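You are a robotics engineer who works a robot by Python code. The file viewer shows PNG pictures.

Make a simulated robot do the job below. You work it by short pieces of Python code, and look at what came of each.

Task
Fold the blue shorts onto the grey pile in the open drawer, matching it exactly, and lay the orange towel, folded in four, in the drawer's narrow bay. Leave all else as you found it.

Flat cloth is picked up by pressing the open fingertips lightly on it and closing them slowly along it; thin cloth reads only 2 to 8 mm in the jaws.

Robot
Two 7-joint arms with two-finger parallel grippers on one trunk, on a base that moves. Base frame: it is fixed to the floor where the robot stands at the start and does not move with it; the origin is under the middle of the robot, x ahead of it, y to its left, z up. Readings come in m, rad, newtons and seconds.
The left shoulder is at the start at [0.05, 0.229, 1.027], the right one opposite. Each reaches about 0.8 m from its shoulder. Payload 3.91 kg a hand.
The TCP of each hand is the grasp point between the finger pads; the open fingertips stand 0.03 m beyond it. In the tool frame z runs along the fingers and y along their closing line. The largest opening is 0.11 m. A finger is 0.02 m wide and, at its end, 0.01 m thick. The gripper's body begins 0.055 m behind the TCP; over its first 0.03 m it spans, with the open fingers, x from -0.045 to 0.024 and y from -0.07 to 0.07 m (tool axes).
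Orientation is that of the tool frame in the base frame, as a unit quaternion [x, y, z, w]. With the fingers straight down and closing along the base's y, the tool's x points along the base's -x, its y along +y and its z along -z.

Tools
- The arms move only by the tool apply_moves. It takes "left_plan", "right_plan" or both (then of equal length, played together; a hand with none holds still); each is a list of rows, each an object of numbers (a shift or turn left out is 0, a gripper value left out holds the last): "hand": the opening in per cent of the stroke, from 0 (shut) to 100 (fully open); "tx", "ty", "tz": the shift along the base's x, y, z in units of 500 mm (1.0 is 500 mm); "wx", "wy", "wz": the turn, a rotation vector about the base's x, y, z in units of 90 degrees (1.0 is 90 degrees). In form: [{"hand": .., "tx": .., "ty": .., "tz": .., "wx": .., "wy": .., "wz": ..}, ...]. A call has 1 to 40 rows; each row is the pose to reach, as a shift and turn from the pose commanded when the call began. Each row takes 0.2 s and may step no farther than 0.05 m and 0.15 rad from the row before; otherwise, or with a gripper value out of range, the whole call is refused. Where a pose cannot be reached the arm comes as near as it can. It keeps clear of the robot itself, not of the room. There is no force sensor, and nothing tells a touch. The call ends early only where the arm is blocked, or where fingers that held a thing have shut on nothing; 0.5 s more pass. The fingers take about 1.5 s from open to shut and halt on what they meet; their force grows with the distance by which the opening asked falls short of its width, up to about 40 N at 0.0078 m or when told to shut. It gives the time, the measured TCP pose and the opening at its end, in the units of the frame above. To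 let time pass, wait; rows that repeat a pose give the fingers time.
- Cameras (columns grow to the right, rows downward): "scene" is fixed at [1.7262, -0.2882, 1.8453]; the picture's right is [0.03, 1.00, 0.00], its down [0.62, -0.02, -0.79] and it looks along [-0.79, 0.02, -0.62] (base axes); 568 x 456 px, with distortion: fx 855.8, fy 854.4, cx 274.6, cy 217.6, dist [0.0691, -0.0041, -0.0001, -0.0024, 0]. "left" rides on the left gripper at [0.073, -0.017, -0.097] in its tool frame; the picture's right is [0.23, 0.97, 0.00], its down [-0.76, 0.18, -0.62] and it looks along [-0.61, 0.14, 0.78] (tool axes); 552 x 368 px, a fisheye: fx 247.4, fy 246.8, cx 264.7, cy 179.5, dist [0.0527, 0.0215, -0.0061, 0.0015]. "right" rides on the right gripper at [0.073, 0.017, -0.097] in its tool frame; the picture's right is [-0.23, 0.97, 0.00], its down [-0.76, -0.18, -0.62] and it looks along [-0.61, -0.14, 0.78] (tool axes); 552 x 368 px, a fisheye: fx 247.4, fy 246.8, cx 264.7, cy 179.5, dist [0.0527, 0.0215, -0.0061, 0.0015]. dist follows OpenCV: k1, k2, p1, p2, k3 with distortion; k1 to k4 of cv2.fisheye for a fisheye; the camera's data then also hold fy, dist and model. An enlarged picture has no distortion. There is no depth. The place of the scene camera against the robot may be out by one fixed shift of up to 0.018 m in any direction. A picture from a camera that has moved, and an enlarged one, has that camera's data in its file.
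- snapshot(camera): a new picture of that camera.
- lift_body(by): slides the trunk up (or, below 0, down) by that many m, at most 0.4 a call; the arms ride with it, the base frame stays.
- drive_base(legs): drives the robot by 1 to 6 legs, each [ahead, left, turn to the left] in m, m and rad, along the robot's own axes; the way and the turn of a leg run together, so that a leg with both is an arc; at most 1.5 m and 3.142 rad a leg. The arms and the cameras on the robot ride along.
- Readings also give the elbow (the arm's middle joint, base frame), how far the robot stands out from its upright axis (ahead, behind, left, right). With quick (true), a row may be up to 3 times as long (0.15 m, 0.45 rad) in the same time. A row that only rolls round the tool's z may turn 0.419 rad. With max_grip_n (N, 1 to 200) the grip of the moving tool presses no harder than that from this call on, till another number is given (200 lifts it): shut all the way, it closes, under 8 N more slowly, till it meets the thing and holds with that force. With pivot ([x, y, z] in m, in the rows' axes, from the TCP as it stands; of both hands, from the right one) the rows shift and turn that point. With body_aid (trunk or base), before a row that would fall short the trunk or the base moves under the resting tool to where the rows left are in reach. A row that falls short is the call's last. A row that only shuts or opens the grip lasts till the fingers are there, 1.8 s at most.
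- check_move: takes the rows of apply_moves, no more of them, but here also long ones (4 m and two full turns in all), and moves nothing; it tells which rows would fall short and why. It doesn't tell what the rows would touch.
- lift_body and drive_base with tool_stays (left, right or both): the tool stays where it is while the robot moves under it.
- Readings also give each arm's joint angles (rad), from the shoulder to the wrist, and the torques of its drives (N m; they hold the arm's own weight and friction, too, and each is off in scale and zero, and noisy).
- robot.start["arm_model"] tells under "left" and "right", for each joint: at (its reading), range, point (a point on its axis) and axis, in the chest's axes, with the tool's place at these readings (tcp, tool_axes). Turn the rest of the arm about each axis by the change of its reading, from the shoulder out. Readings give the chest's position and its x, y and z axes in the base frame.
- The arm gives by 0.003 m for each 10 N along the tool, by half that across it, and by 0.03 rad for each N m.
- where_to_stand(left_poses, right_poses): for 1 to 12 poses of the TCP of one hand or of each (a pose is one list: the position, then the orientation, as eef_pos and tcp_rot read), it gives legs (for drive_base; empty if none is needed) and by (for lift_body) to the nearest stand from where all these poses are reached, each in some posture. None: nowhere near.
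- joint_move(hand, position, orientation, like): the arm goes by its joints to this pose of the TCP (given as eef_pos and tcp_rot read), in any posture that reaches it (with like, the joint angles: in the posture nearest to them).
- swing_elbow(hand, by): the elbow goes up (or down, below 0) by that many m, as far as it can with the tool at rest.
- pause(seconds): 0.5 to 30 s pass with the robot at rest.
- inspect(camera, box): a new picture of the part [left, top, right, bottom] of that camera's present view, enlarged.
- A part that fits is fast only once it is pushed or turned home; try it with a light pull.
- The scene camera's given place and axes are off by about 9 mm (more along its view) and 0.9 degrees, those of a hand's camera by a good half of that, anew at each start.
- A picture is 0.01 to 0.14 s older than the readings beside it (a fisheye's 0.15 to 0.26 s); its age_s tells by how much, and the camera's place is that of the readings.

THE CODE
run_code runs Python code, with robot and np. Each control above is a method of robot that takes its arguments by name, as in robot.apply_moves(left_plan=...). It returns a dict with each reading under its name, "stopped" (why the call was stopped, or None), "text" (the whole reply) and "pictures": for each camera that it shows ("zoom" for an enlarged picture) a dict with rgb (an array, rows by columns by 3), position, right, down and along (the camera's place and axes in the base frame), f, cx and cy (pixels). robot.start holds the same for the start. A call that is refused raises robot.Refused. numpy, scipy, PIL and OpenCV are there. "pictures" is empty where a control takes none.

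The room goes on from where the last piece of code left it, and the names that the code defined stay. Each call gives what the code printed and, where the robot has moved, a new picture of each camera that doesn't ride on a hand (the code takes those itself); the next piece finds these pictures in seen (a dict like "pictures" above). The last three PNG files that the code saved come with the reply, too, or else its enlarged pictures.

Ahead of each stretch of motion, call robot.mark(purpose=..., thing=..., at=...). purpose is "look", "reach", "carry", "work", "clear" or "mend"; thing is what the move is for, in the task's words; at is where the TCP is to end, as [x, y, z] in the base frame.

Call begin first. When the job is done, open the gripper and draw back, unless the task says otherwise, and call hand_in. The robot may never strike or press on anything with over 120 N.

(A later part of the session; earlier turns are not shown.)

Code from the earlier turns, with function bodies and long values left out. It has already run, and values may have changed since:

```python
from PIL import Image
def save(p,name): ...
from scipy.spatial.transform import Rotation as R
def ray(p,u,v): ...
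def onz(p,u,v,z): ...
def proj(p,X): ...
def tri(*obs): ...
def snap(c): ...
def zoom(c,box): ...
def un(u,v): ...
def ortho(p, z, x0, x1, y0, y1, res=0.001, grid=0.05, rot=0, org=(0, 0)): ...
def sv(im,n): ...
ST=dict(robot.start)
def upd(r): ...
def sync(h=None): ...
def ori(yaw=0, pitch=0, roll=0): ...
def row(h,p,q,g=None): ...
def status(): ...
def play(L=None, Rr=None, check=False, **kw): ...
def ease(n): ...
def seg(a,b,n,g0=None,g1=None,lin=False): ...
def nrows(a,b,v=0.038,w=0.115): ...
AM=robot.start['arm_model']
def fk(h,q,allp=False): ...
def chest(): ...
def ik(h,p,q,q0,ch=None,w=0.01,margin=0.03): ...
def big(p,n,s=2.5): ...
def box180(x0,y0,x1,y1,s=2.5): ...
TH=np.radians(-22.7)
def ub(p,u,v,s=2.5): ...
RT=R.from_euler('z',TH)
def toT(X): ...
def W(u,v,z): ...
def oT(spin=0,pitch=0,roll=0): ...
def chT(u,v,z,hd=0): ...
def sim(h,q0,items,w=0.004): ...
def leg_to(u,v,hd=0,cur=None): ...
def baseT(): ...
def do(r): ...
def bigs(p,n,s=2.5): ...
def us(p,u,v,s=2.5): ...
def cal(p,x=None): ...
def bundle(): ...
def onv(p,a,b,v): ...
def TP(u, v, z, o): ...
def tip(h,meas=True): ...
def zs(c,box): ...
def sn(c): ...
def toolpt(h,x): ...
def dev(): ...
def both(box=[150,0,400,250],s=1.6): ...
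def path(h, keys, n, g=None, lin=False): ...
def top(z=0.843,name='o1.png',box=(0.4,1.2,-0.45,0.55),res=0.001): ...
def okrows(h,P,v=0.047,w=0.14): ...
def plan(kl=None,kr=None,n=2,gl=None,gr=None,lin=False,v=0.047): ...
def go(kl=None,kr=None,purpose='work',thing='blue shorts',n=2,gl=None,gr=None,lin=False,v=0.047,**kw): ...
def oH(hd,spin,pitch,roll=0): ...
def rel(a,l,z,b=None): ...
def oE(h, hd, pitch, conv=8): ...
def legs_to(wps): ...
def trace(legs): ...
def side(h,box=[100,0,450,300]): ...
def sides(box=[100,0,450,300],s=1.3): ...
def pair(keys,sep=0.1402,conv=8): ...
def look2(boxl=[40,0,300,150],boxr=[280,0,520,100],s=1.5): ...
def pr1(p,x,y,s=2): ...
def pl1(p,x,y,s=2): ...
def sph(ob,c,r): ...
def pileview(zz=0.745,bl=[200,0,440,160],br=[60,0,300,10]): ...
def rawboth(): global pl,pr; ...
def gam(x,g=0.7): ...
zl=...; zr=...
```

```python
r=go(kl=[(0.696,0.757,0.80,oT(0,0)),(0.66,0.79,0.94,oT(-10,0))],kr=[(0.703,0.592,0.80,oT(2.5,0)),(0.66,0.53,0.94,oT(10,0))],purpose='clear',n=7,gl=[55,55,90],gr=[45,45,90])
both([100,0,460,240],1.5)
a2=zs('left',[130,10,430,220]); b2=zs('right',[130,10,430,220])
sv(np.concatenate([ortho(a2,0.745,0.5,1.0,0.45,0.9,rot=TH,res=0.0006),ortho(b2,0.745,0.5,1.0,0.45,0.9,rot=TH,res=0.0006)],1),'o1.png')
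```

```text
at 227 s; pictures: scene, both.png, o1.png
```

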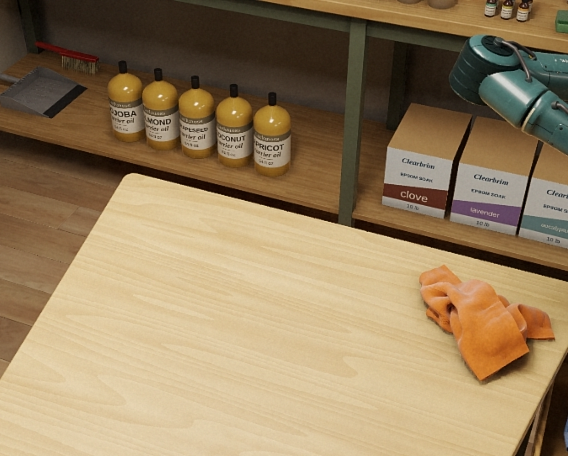

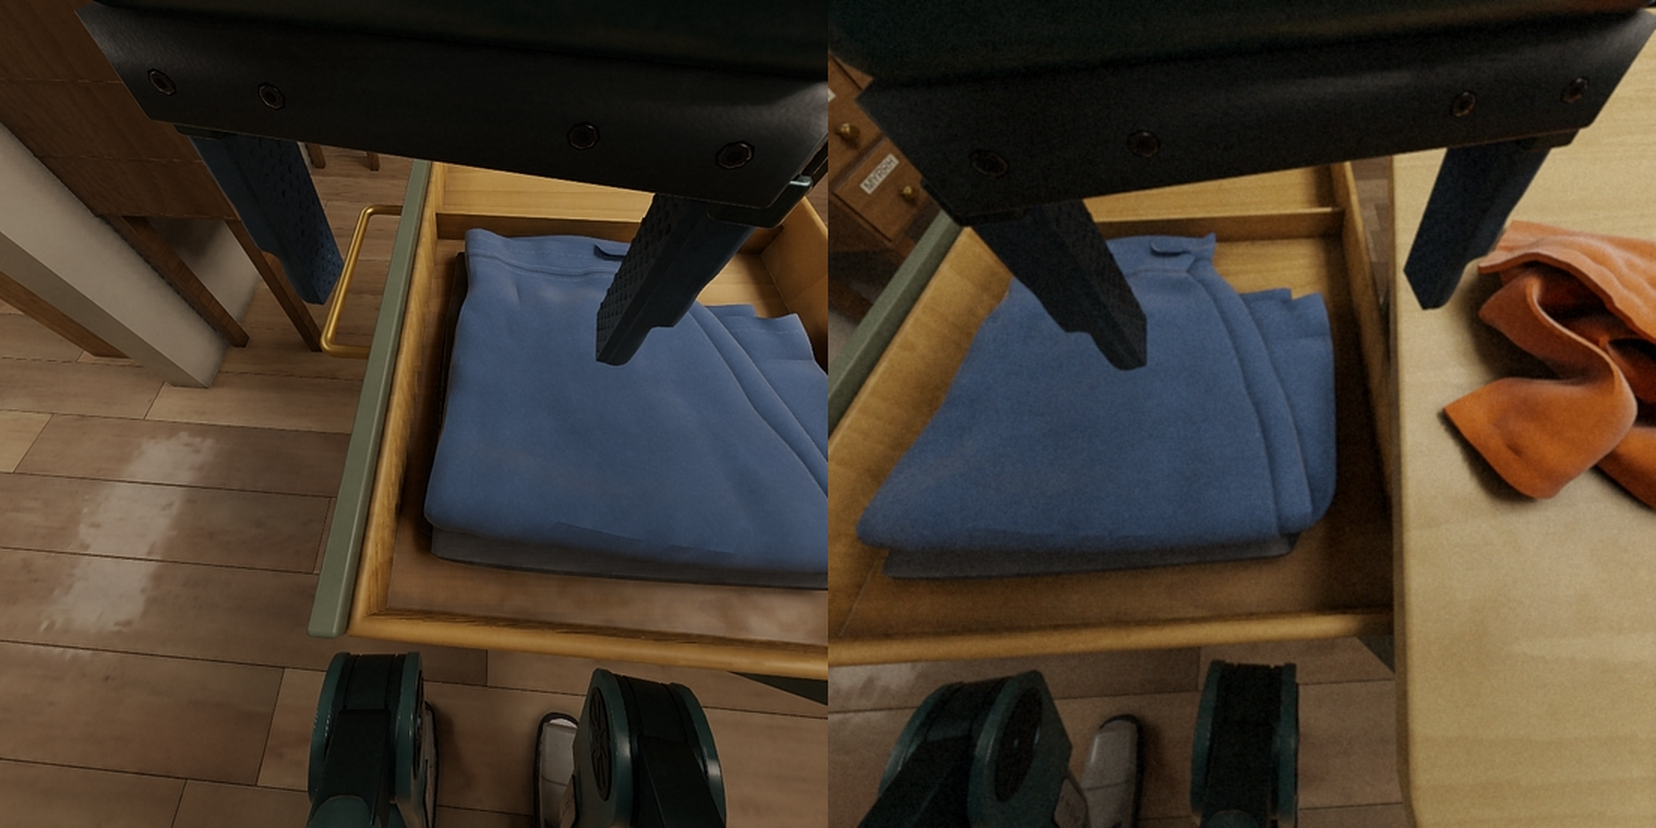

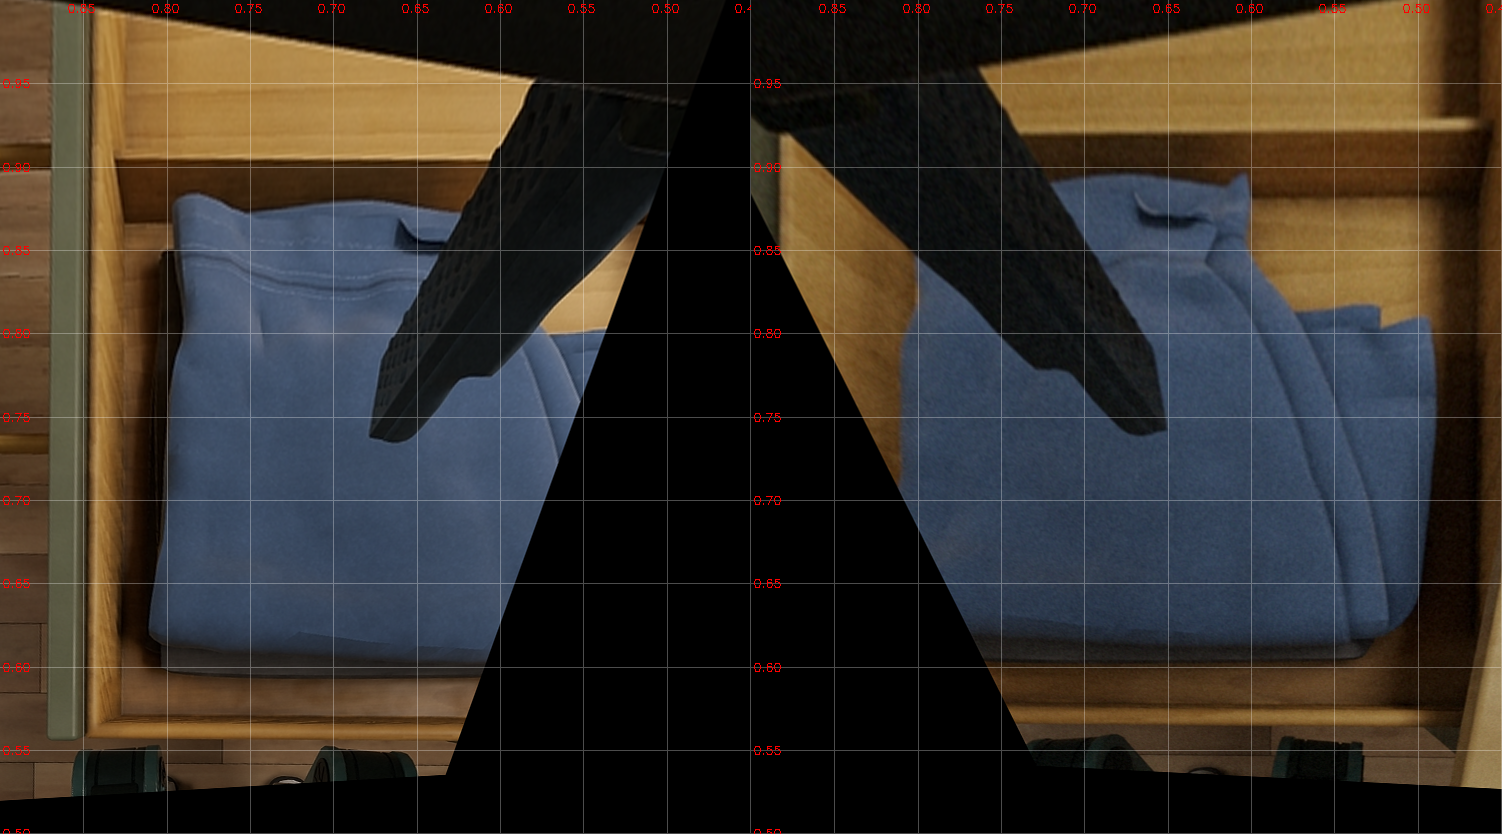

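```python
A=zs('left',[215,135,325,215]); B=zs('right',[235,125,345,205])
im=np.concatenate([gam(A['rgb'])[::-1,::-1],gam(B['rgb'])[::-1,::-1]],1)
Image.fromarray(im).resize((int(im.shape[1]*1.5),int(im.shape[0]*1.5)),Image.LANCZOS).save('both.png')
C=zs('right',[0,40,200,240]); big(C,'o1.png',2)
S=zs('scene',[405,245,565,395]); bigs(S,'o2.png')
```

```text
at 227 s; pictures: both.png, o1.png, o2.png
```

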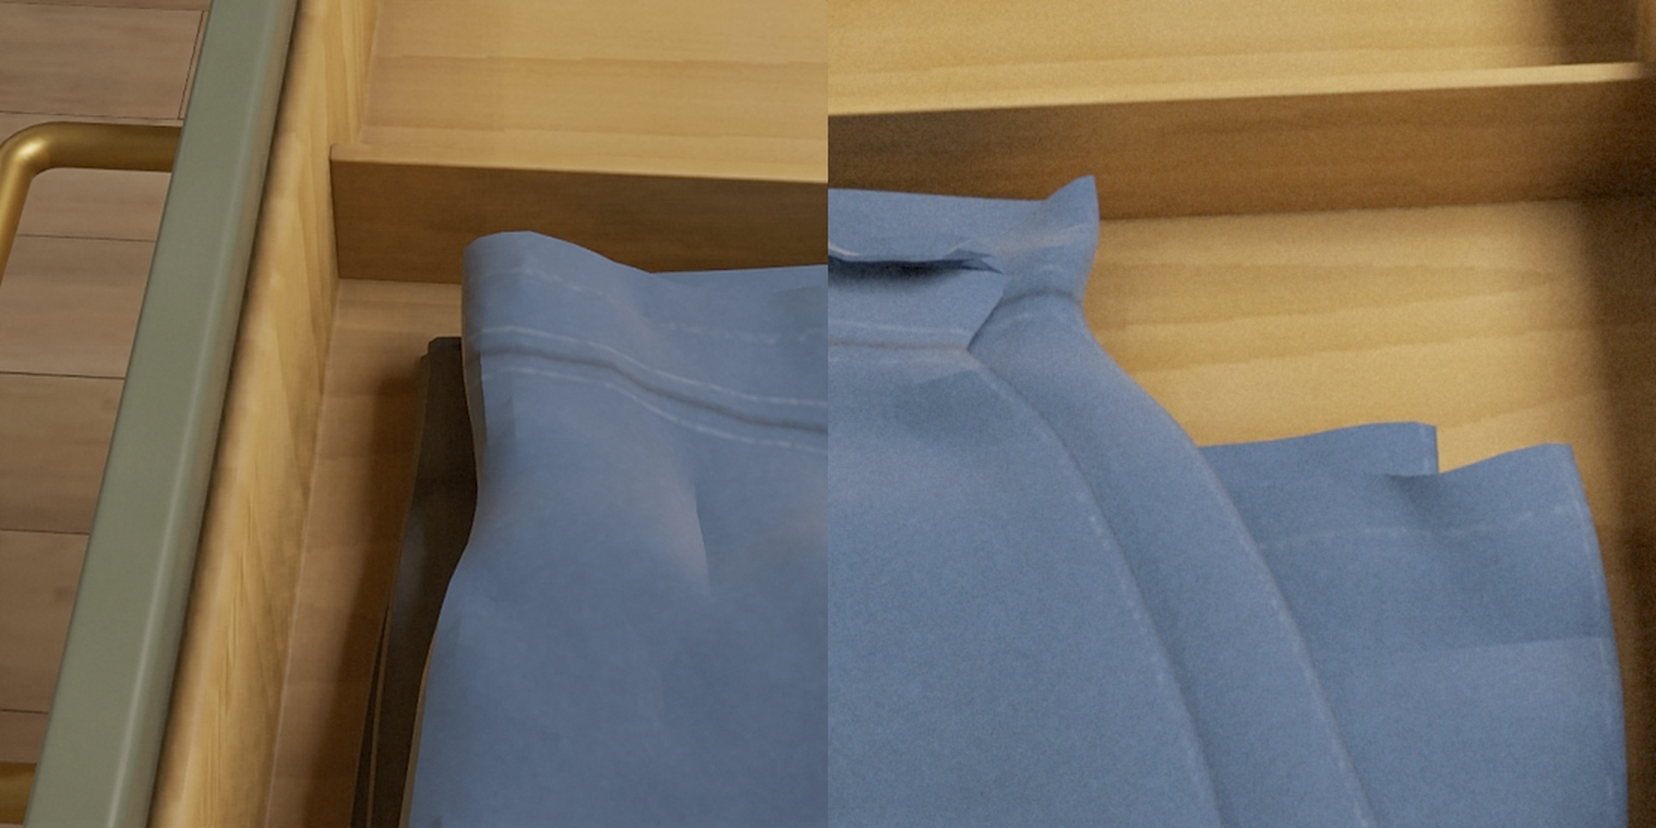

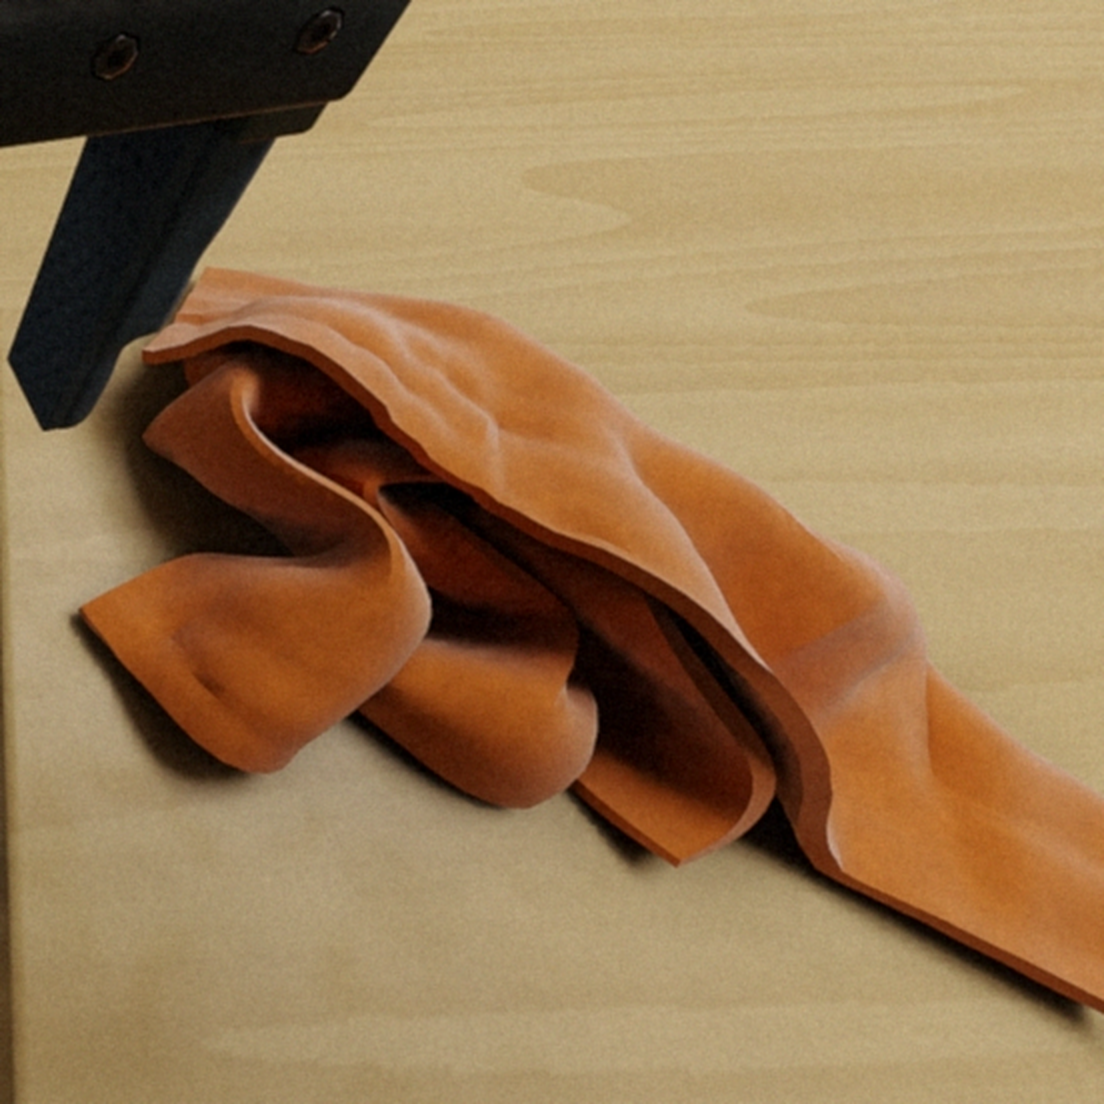

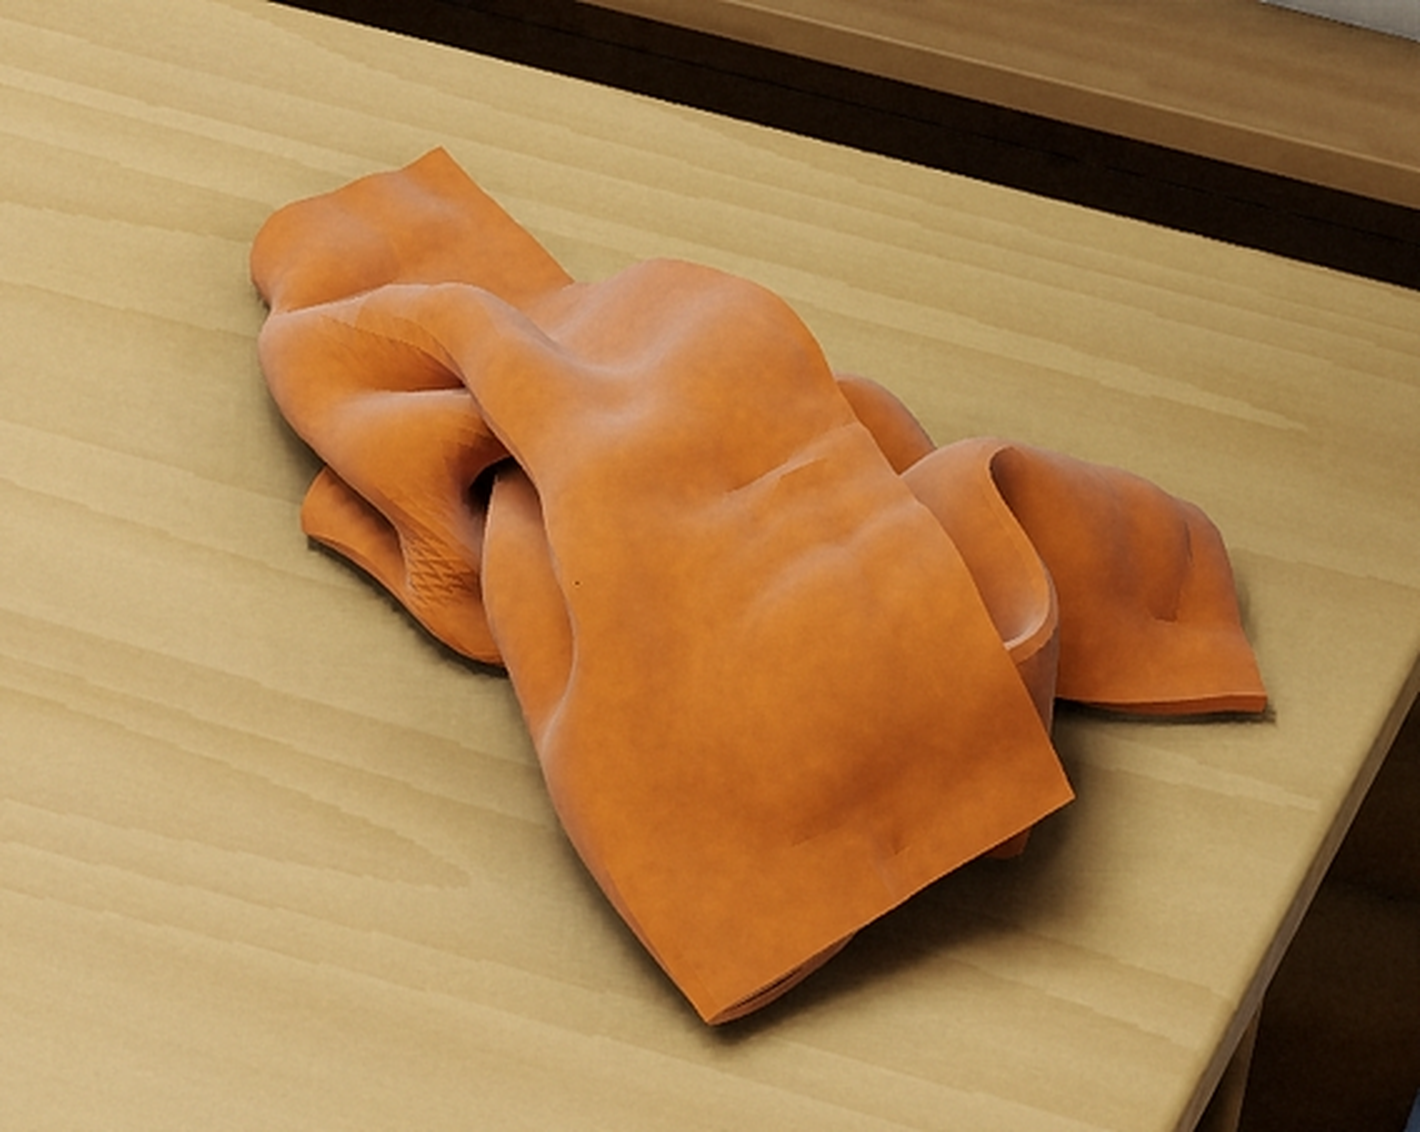

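```python
print('C2',*[ (toT(x[0]),x[1]) for x in [tri(ub(C,143,352,2),us(S,1074,797))]])
print('C3',*[ (toT(x[0]),x[1]) for x in [tri(ub(C,80,610,2),us(S,1266,697))]])
print('F',*[ (toT(x[0]),x[1]) for x in [tri(ub(C,207,268,2),us(S,712,1020))]])
print('C1',toT(onz(*us(S,441,148),0.847)),'C4',toT(onz(*ub(C,680,862,2),0.845)))
e1=np.array([(143,352),(200,335),(245,325),(290,335),(330,358),(385,403),(420,445),(470,487),(520,512),(570,533),(640,567),(700,603),(770,668),(810,715),(832,770),(828,830),(843,872),(1000,955),(1104,1005)],float)
e2=np.array([(1074,797),(1040,725),(1008,655),(965,565),(925,507),(890,465),(858,422),(838,380),(815,340),(785,300),(740,272),(690,260),(655,258),(620,275),(575,283),(520,228),(441,148)],float)
def dens(e,n=300):
    d=np.r_[0,np.cumsum(np.linalg.norm(np.diff(e,axis=0),axis=1))]; t=np.linspace(0,d[-1],n); return np.c_[np.interp(t,d,e[:,0]),np.interp(t,d,e[:,1])]
E2=dens(e2); pts=[]
for x in e1:
    best=min(((tri(ub(C,*x,2),us(S,*y)),y) for y in E2),key=lambda t:sum(t[0][1]))
    pts.append(toT(best[0][0])); print(x,best[1].round(),pts[-1],best[0][1])
pts=np.array(pts); print(np.linalg.norm(np.diff(pts,axis=0),axis=1).sum())
```

```text
C2 (array([0.7346, 0.4122, 0.8753]), [0.0004, 0.0004])
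C3 (array([0.6606, 0.4465, 0.8446]), [0.0004, 0.0004])
F (array([0.7961, 0.3547, 0.8504]), [0.0007, 0.0007])
C1 [0.5547 0.2466 0.847 ] C4 [0.5912 0.3151 0.845 ]
[143. 352.] [1073.  794.] [0.7343 0.4121 0.8756] [0.0001, 0.0001]
[200. 335.] [1033.  710.] [0.7289 0.401  0.8903] [0.0001, 0.0001]
[245. 325.] [1005.  650.] [0.7243 0.3931 0.9001] [0.0, 0.0]
[290. 335.] [980. 596.] [0.716  0.3858 0.9049] [0.0001, 0.0001]
[330. 358.] [956. 552.] [0.7064 0.3794 0.906 ] [0.0, 0.0]
[385. 403.] [920. 501.] [0.6921 0.3701 0.9038] [0.0001, 0.0001]
[420. 445.] [896. 473.] [0.6811 0.3642 0.8997] [0.0001, 0.0001]
[470. 487.] [868. 436.] [0.6695 0.3566 0.8974] [0.0001, 0.0001]
[520. 512.] [845. 395.] [0.6612 0.3502 0.8992] [0.0, 0.0]
[570. 533.] [825. 357.] [0.6541 0.3444 0.9017] [0.0001, 0.0001]
[640. 567.] [795. 314.] [0.6445 0.3361 0.9033] [0.0, 0.0]
[700. 603.] [760. 284.] [0.6363 0.3273 0.9018] [0.0001, 0.0001]
[770. 668.] [695. 261.] [0.624  0.3124 0.8928] [0.0, 0.0]
[810. 715.] [574. 282.] [0.6173 0.2873 0.8727] [0.0002, 0.0002]
[832. 770.] [562. 270.] [0.6065 0.2834 0.8653] [0.0001, 0.0001]
[828. 830.] [567. 275.] [0.5954 0.2835 0.8546] [0.0001, 0.0001]
[843. 872.] [560. 268.] [0.5873 0.281  0.8488] [0.0001, 0.0001]
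[1000.  955.] [490. 198.] [0.5708 0.2612 0.85  ] [0.0001, 0.0001]
[1104. 1005.] [448. 155.] [0.5618 0.2493 0.8515] [0.0, 0.0]
0.27999061985815404
at 227 s; pictures: none, as the robot has not moved
```

```python
print(baseT(), ST['trunk travel left (down, up)'])
for h in ['left','right']: print([np.round(j['range'],2).tolist() for j in robot.start['arm_model'][h]['joints']] if 'joints' in robot.start['arm_model'][h] else robot.start['arm_model'][h].keys())
```

```text
(array([0.3197, 0.7334]), np.float64(-0.28)) [-0.379, 0.124]
dict_keys(['at', 'range', 'point', 'axis', 'slides', 'tcp', 'tool_axes'])
dict_keys(['at', 'range', 'point', 'axis', 'slides', 'tcp', 'tool_axes'])
at 227 s; pictures: none, as the robot has not moved
```

```python
def oR(h,hd,pitch,roll=0,conv=0):
    o=oE(h,hd,pitch,conv); return R.from_rotvec(o.apply([0,0,1])*np.radians(roll))*o
def axes(o): return {k:(RT.inv()*o).apply(v).round(2).tolist() for k,v in zip('xyz',np.eye(3))}
print(axes(oR('left',-55,62,-25)))
def tcpT(t,o): return tuple(np.round(np.array(t)-0.03*(RT.inv()*o).apply([0,0,1]),3).tolist())
print(np.round(AM['left']['range'],2).tolist()); print(np.round(AM['right']['range'],2).tolist())
qL=ST['left_joint angles']; qR=ST['right_joint angles']
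for st in [(0.15,0.38,-15),(0.14,0.30,0),(0.12,0.25,0)]:
    ch=chT(st[0],st[1],1.158,st[2]); print(st)
    it=[((0.62,0.52,0.98),oR('left',-30,35,0)),((0.68,0.47,0.94),oR('left',-55,62,-25)),((0.745,0.38,0.89),oR('left',-55,62,-25)),((0.6,0.42,1.1),oE('left',0,60))]
    sim('left',qL,[(ch,tcpT(t,o),o) for t,o in it])
    it=[((0.50,0.2,0.93),oR('right',0,35,0)),((0.52,0.245,0.87),oR('right',-15,60,0)),((0.59,0.24,0.855),oR('right',-15,60,0)),((0.6,0.17,1.1),oE('right',0,60))]
    sim('right',qR,[(ch,tcpT(t,o),o) for t,o in it])
```

```text
{'x': [0.63, 0.68, -0.37], 'y': [0.59, -0.11, 0.8], 'z': [0.51, -0.72, -0.47]}
[[-1.15, 2.97], [-0.4, 2.57], [-2.57, 2.57], [0.03, 2.51], [-2.86, 2.86], [-2.01, 2.01], [-3.0, 3.0]]
[[-1.15, 2.97], [-0.4, 2.57], [-2.57, 2.57], [0.03, 2.51], [-2.86, 2.86], [-2.01, 2.01], [-3.0, 3.0]]
(0.15, 0.38, -15)
left (0.605, 0.529, 1.005) [ 1.885  1.408 -1.891  2.42   1.146 -1.094 -0.709] 0.0 0.0 elb [0.4  0.86 1.17]
left (0.665, 0.492, 0.954) [ 1.54   1.389 -1.949  2.116  0.946 -0.159 -0.707] 0.0 0.0 elb [0.41 0.86 1.15]
left (0.73, 0.402, 0.904) [ 1.191  0.996 -1.614  1.787  0.69  -0.226 -0.488] 0.0 0.0 elb [0.49 0.78 1.09]
left (0.574, 0.424, 1.115) [ 1.78   0.73  -1.486  2.483  0.856 -1.86   0.229] 0.0139 0.056 elb [0.54 0.71 1.21]
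right (0.483, 0.2, 0.955) [ 2.023  0.517 -2.209  2.446  0.838 -1.117  0.325] 0.0 0.0 elb [ 0.35 -0.05  1.27]
right (0.495, 0.252, 0.885) [ 1.579  0.042 -2.299  2.231  0.373 -1.812  0.885] 0.0 0.0 elb [0.44 0.07 1.15]
right (0.565, 0.247, 0.87) [ 1.605  0.069 -2.305  2.015  0.362 -1.575  0.797] 0.0 0.0 elb [0.44 0.06 1.16]
right (0.574, 0.166, 1.115) [ 2.346  0.766 -2.205  2.333  0.741 -0.811  0.129] 0.0 0.0 elb [ 0.26 -0.1   1.31]
(0.14, 0.3, 0)
left (0.605, 0.529, 1.005) [ 1.89   1.197 -1.927  2.151  1.345 -0.91  -1.05 ] 0.0 0.0 elb [0.32 0.81 1.19]
left (0.665, 0.492, 0.954) [ 1.212  1.133 -1.49   1.81   2.042 -0.382 -1.905] 0.0 0.0 elb [0.33 0.8  1.11]
left (0.73, 0.402, 0.904) [ 1.226  0.758 -1.587  1.501  1.956 -0.279 -1.826] 0.0 0.0 elb [0.41 0.73 1.08]
left (0.574, 0.424, 1.115) [ 1.498  0.83  -1.266  2.466  0.691 -1.593 -0.131] 0.0 0.0 elb [0.41 0.74 1.15]
right (0.483, 0.2, 0.955) [ 2.005  0.413 -2.16   2.483  0.946 -1.327  0.627] 0.0035 0.013 elb [ 0.46 -0.04  1.27]
right (0.495, 0.252, 0.885) [ 1.63  -0.105 -2.301  2.167  0.706 -1.9    1.154] 0.0 0.0 elb [0.5  0.12 1.16]
right (0.565, 0.247, 0.87) [ 1.671 -0.034 -2.361  2.001  0.632 -1.679  1.035] 0.0 0.0 elb [0.5  0.1  1.17]
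right (0.574, 0.166, 1.115) [ 2.409  0.767 -2.201  2.477  0.788 -1.123  0.329] 0.0 0.0 elb [ 0.36 -0.13  1.32]
(0.12, 0.25, 0)
left (0.605, 0.529, 1.005) [ 1.816  1.279 -1.843  2.029  1.462 -0.913 -1.298] 0.0 0.0 elb [0.28 0.77 1.18]
left (0.665, 0.492, 0.954) [ 1.143  1.155 -1.379  1.659  2.27  -0.524 -2.177] 0.0 0.0 elb [0.3  0.75 1.1 ]
left (0.73, 0.402, 0.904) [ 1.16   0.797 -1.461  1.381  2.193 -0.422 -2.136] 0.0 0.0 elb [0.38 0.69 1.07]
left (0.574, 0.424, 1.115) [ 1.315  1.004 -1.069  2.438  0.717 -1.454 -0.326] 0.0 0.0 elb [0.35 0.73 1.12]
right (0.483, 0.2, 0.955) [ 1.998  0.252 -2.107  2.338  1.022 -1.3    0.641] 0.0 0.0 elb [ 0.45 -0.04  1.27]
right (0.495, 0.252, 0.885) [ 1.693 -0.252 -2.28   1.988  0.827 -1.779  1.121] 0.0 0.0 elb [0.47 0.11 1.18]
right (0.565, 0.247, 0.87) [ 1.7   -0.189 -2.35   1.818  0.755 -1.584  1.003] 0.0 0.0 elb [0.47 0.09 1.18]
right (0.574, 0.166, 1.115) [ 2.381  0.534 -2.167  2.346  0.829 -1.119  0.445] 0.0 0.0 elb [ 0.37 -0.12  1.35]
at 227 s; pictures: none, as the robot has not moved
```

```python
legs=legs_to([(0.13,0.30,0)]); print(legs)
robot.mark(purpose='reach',thing='orange towel',at=[float(x) for x in W(0.47,0.357,0.97)])
r=do(robot.drive_base(legs=legs)); print(baseT()); print(tip('left'),tip('right'))
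L1=zs('left',[150,60,400,240]); R1=zs('right',[200,60,450,240])
im=np.concatenate([L1['rgb'][::-1,::-1],R1['rgb'][::-1,::-1]],1)
Image.fromarray(im).resize((int(im.shape[1]*1.5),int(im.shape[0]*1.5)),Image.LANCZOS).save('both.png')
```

```text
[[-0.18860887886933586, -0.43381847391548306, 0.00481025979728722]]
STOPPED stopped in leg 1: the robot was blocked (the scanner: something stands in the base's way); the commanded pose is now the measured one
(array([0.2687, 0.6217]), np.float64(-0.45))
[0.6105 0.6801 0.9394] [0.6117 0.4197 0.9399]
at 232 s; pictures: scene, both.png
```

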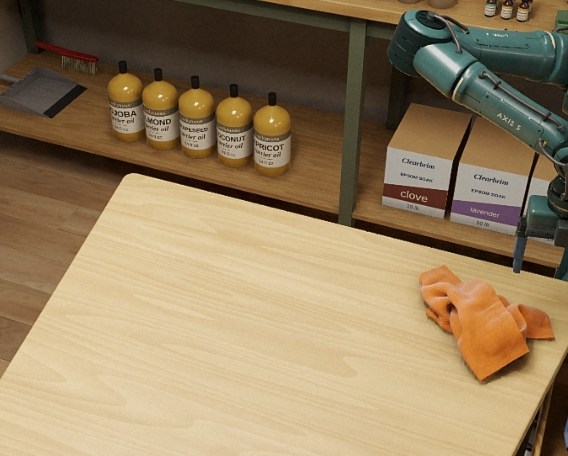

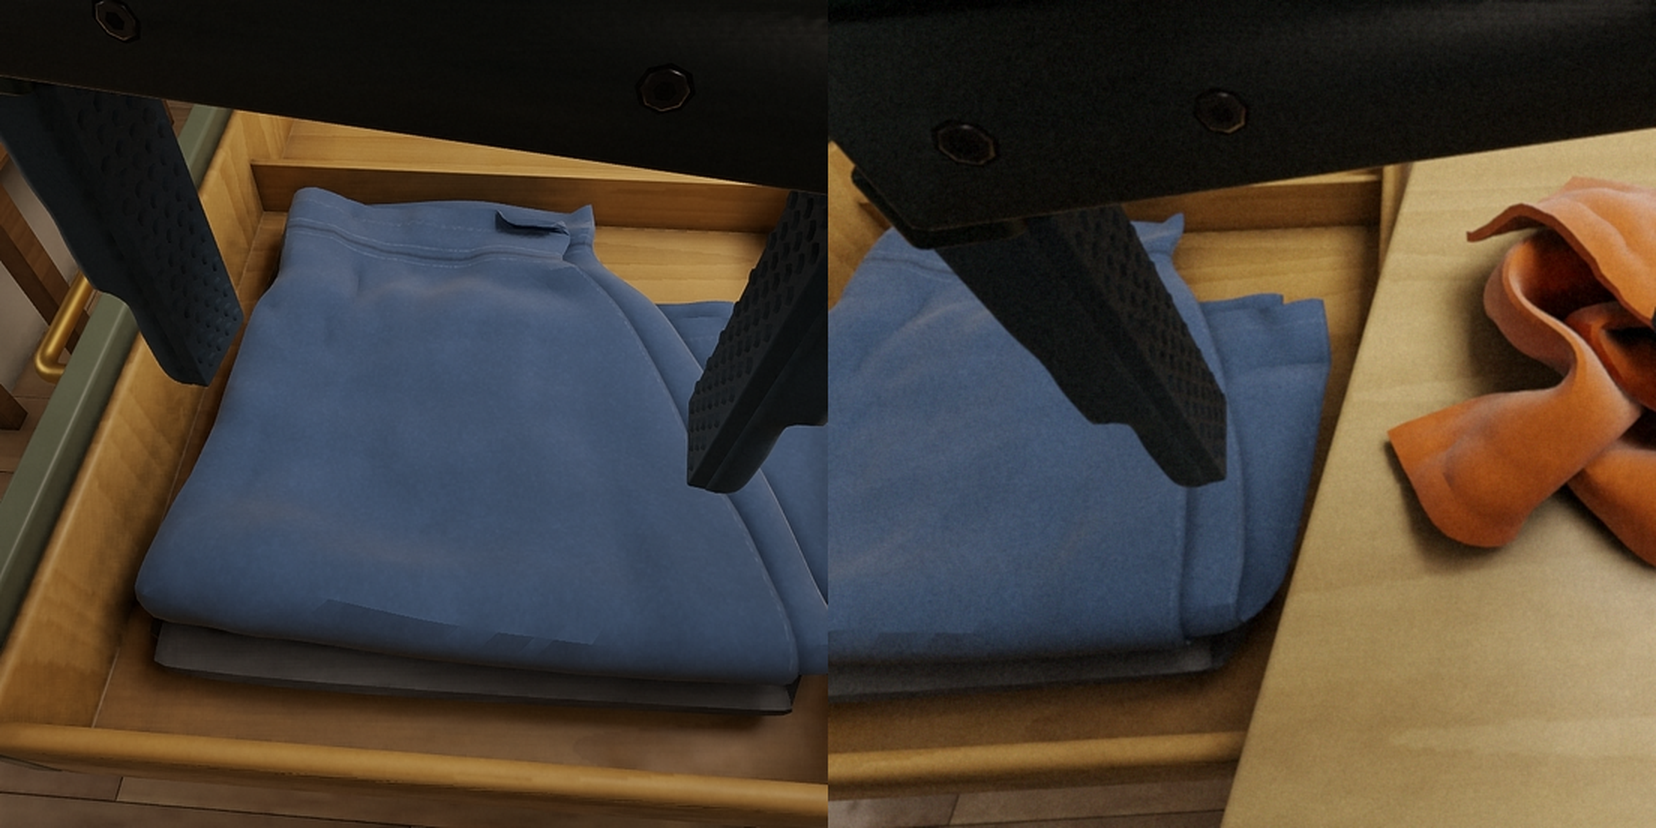

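```python
R2=zs('right',[130,90,250,190]); big(R2,'o1.png',2)
R2b=zs('right',[0,0,220,220])
legs=legs_to([(0.14,0.56,0),(0.13,0.30,0)]); print(legs)
robot.mark(purpose='reach',thing='orange towel',at=[float(x) for x in W(0.47,0.357,0.97)])
r=do(robot.drive_base(legs=legs)); print(baseT()); print(tip('left'),tip('right'))
L1=zs('left',[150,60,400,240]); R1=zs('right',[250,60,500,240])
im=np.concatenate([L1['rgb'][::-1,::-1],R1['rgb'][::-1,::-1]],1)
Image.fromarray(im).resize((int(im.shape[1]*1.5),int(im.shape[0]*1.5)),Image.LANCZOS).save('both.png')
```

```text
[[-0.12847400266023942, -0.06215569890696828, 0.007810259797287222], [-0.010000000000000024, -0.26000000000000006, 0.0]]
(array([0.1328, 0.2982]), np.float64(0.24))
[0.4704 0.3597 0.9395] [0.4724 0.0992 0.9397]
at 236 s; pictures: scene, o1.png, both.png
```

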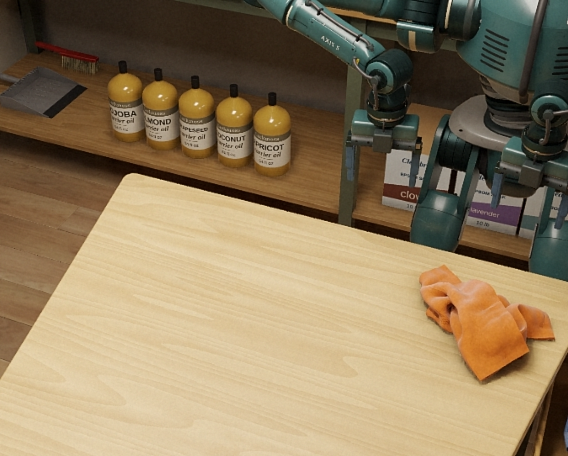

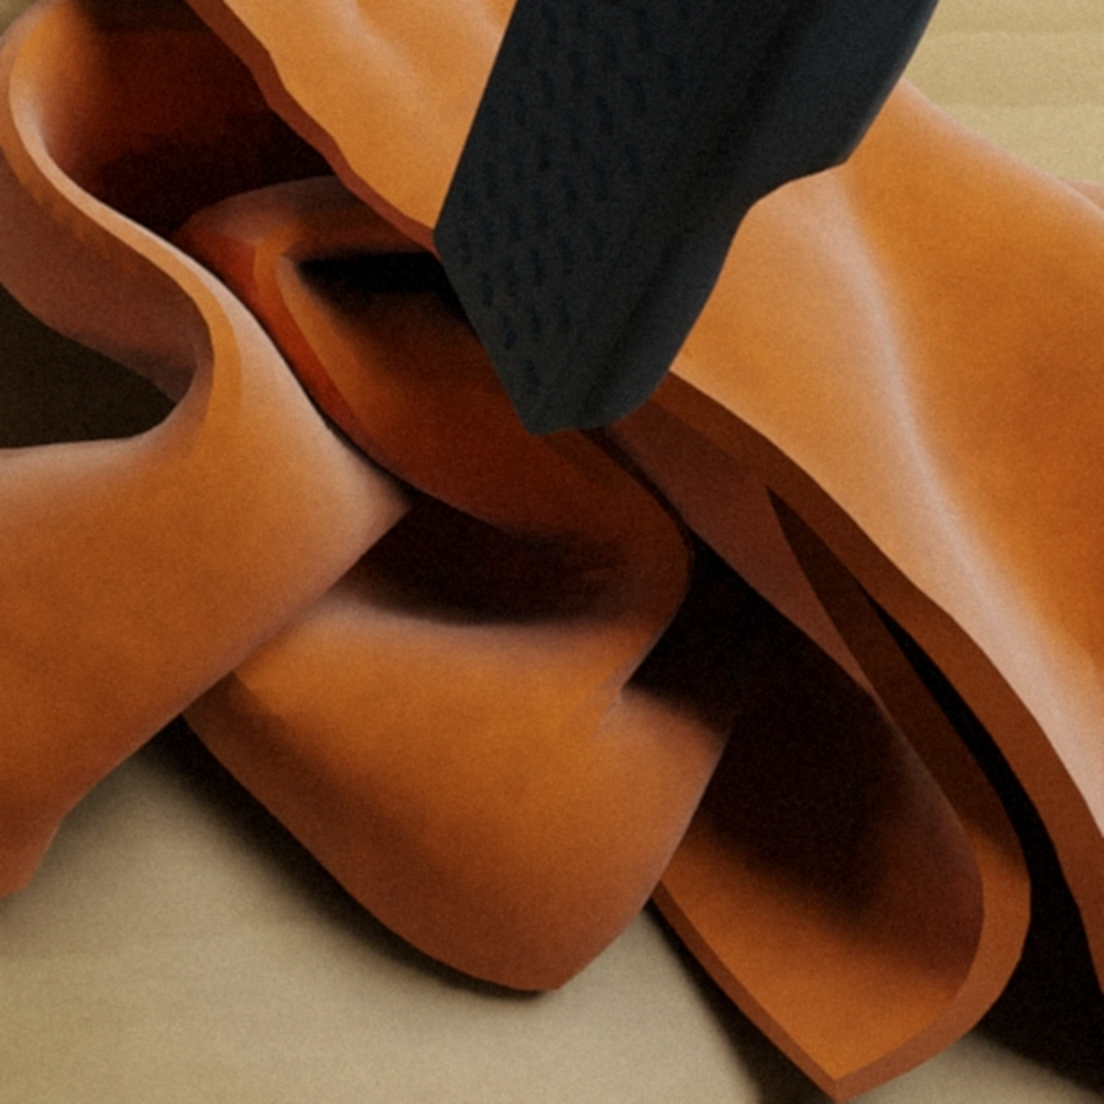

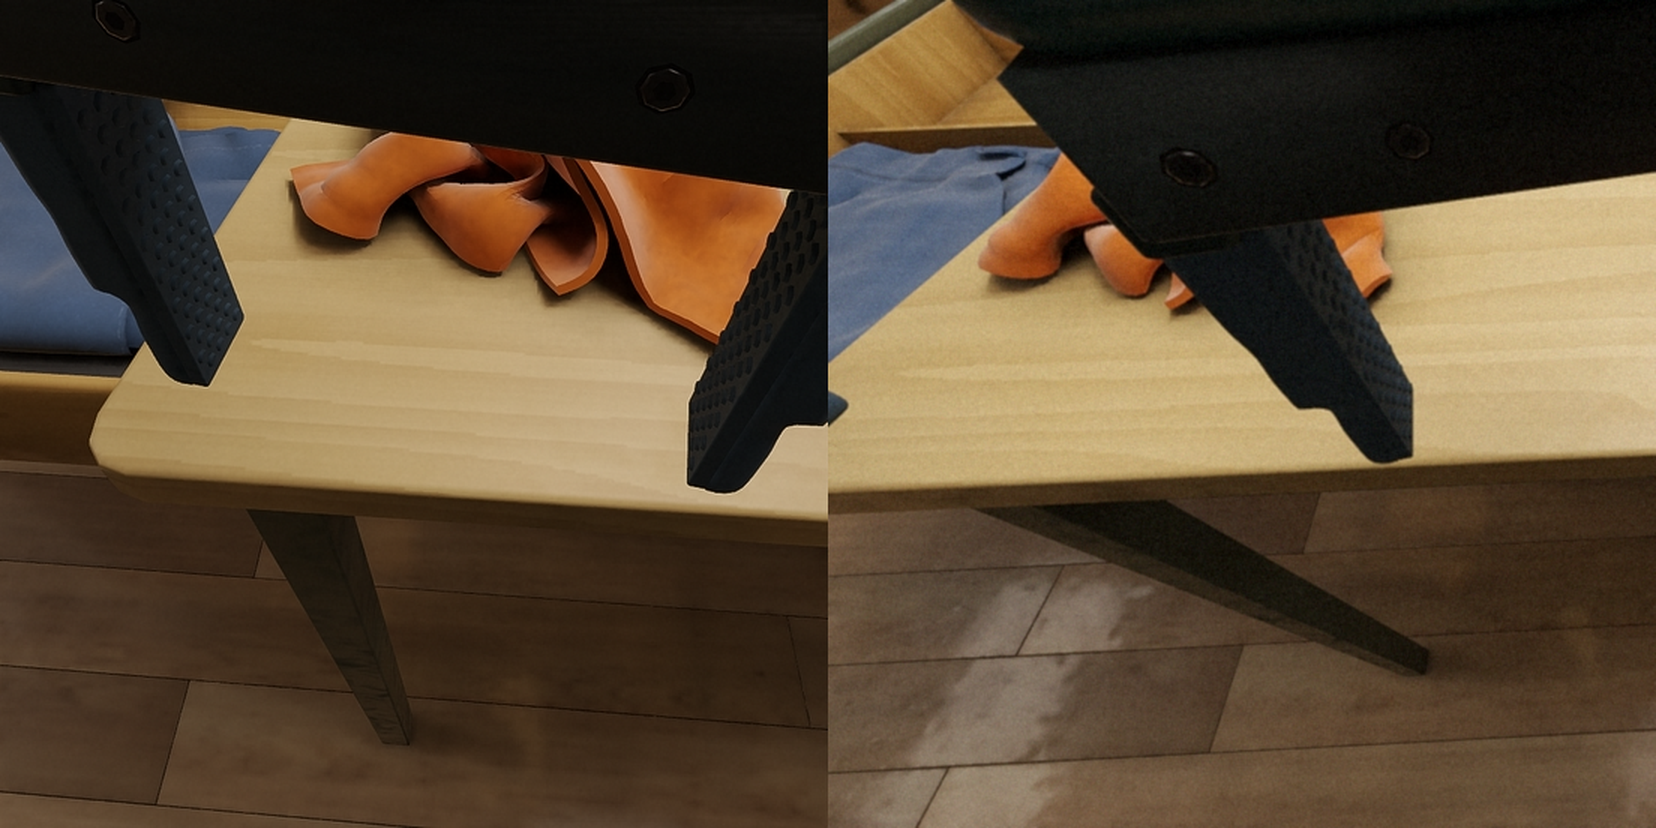

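```python
oL=oR('left',-50,58,-20); oRr=oR('right',-20,58,0)
r=go(kl=[(0.56,0.45,0.97,oR('left',0,25,0)*R.from_euler('z',-35,degrees=True)),(0.675,0.462,0.935,oL)],kr=[(0.48,0.18,0.93,oT(35,25)),(0.505,0.263,0.875,oRr)],purpose='reach',thing='orange towel',n=10,gl=36,gr=30)
status(); rawboth()
```

```text
left [0.7937 0.19   0.951 ] cmd [0.7934 0.19   0.9509] rot err 0.005 gap 0.0401 q [2.019, 0.874, -2.546, 1.852, 1.072, 0.126, -0.632] elbow [0.6379, 0.557, 1.2341]
right [0.5484 0.0656 0.8907] cmd [0.5487 0.065  0.8909] rot err 0.004 gap 0.0331 q [1.768, -0.267, -2.3, 2.093, 0.969, -1.763, 1.281] elbow [0.4989, -0.027, 1.204]
base [0.2377, 0.2242, -0.392] chest [0.235, 0.2275, 1.1591] out [0.57, 0.3, 0.54, 0.3] t 240.7
at 241 s; pictures: scene, both.png
```

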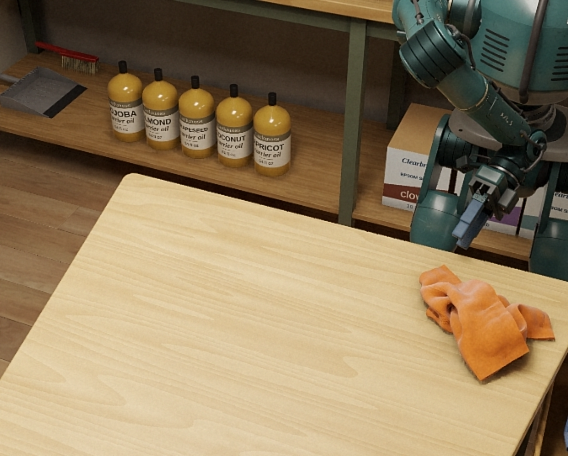

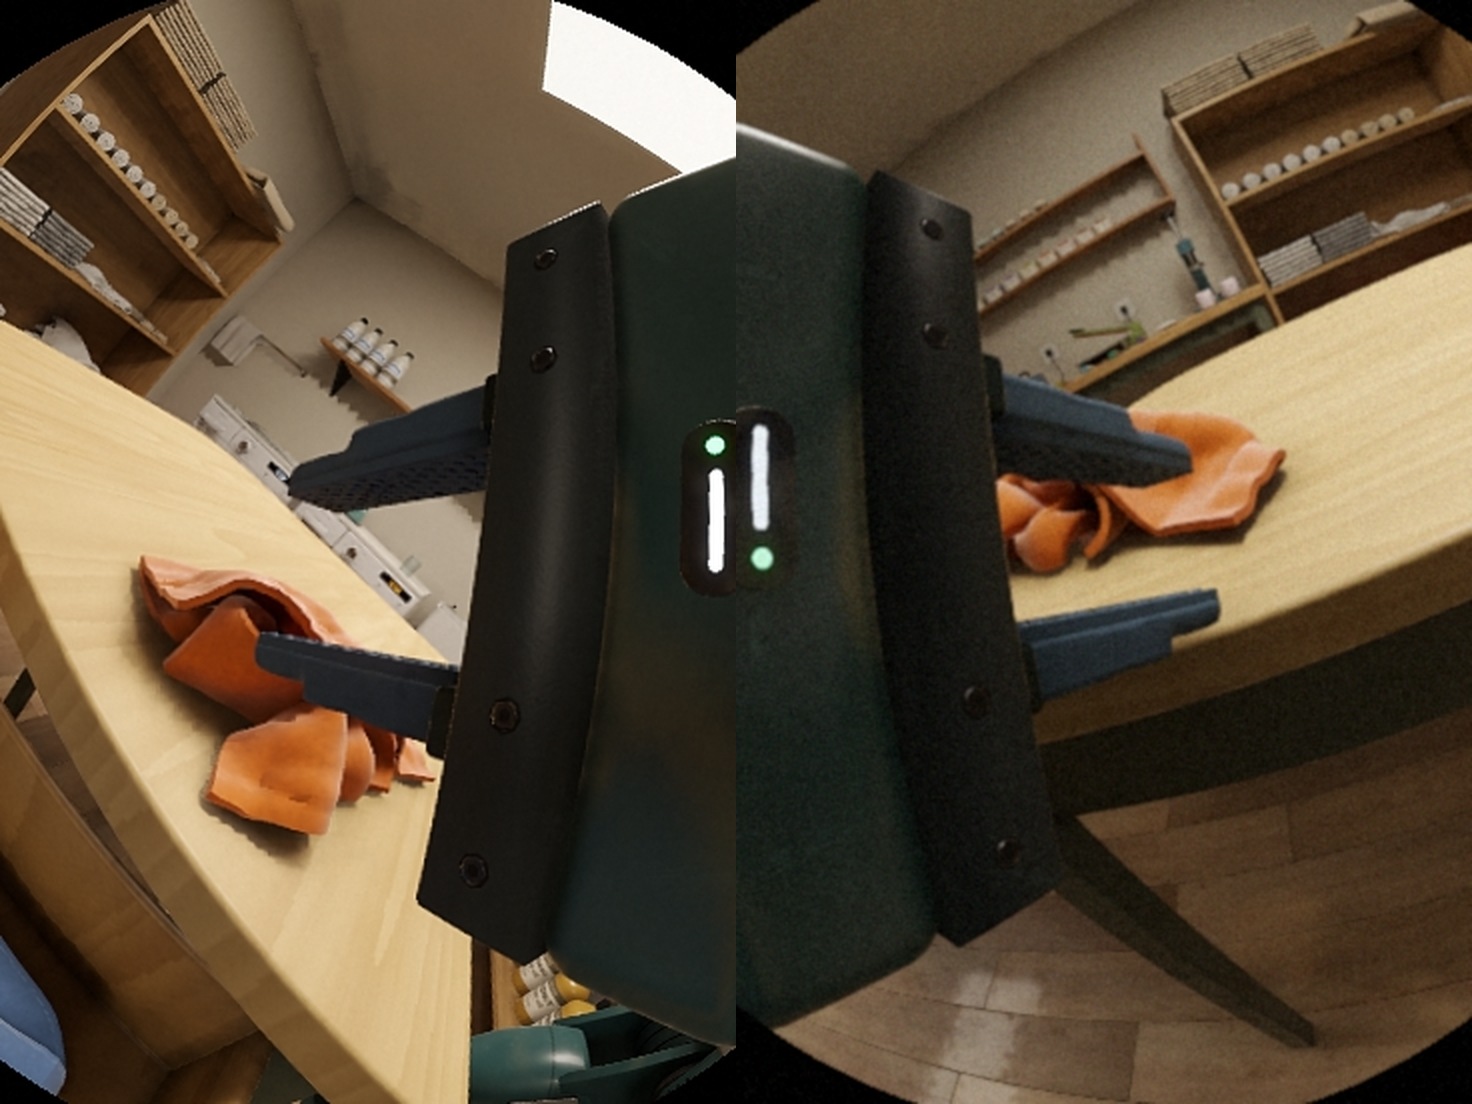

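```python
LA=zs('left',[190,60,290,160]); RA=zs('right',[200,80,300,180])
im=np.concatenate([np.rot90(gam(LA['rgb'],0.85),1),np.rot90(gam(RA['rgb'],0.85),-1)],1); Image.fromarray(im).resize((1656,828),Image.LANCZOS).save('both.png')
def pxl(p,x,y,s=1.5):  # pixel in left half (rot90 ccw)
    N=p['rgb'].shape[1]; x=(x+0.5)/s-0.5; y=(y+0.5)/s-0.5; return (p,N-1-y,x)
def pxr(p,x,y,s=1.5,x0=828):
    N=p['rgb'].shape[0]; x=(x-x0+0.5)/s-0.5; y=(y+0.5)/s-0.5; return (p,y,N-1-x)
print(toT(LA['position']),toT(RA['position']))
```

```text
[0.6408 0.597  0.9654] [0.3697 0.2376 0.9283]
at 241 s; pictures: both.png
```

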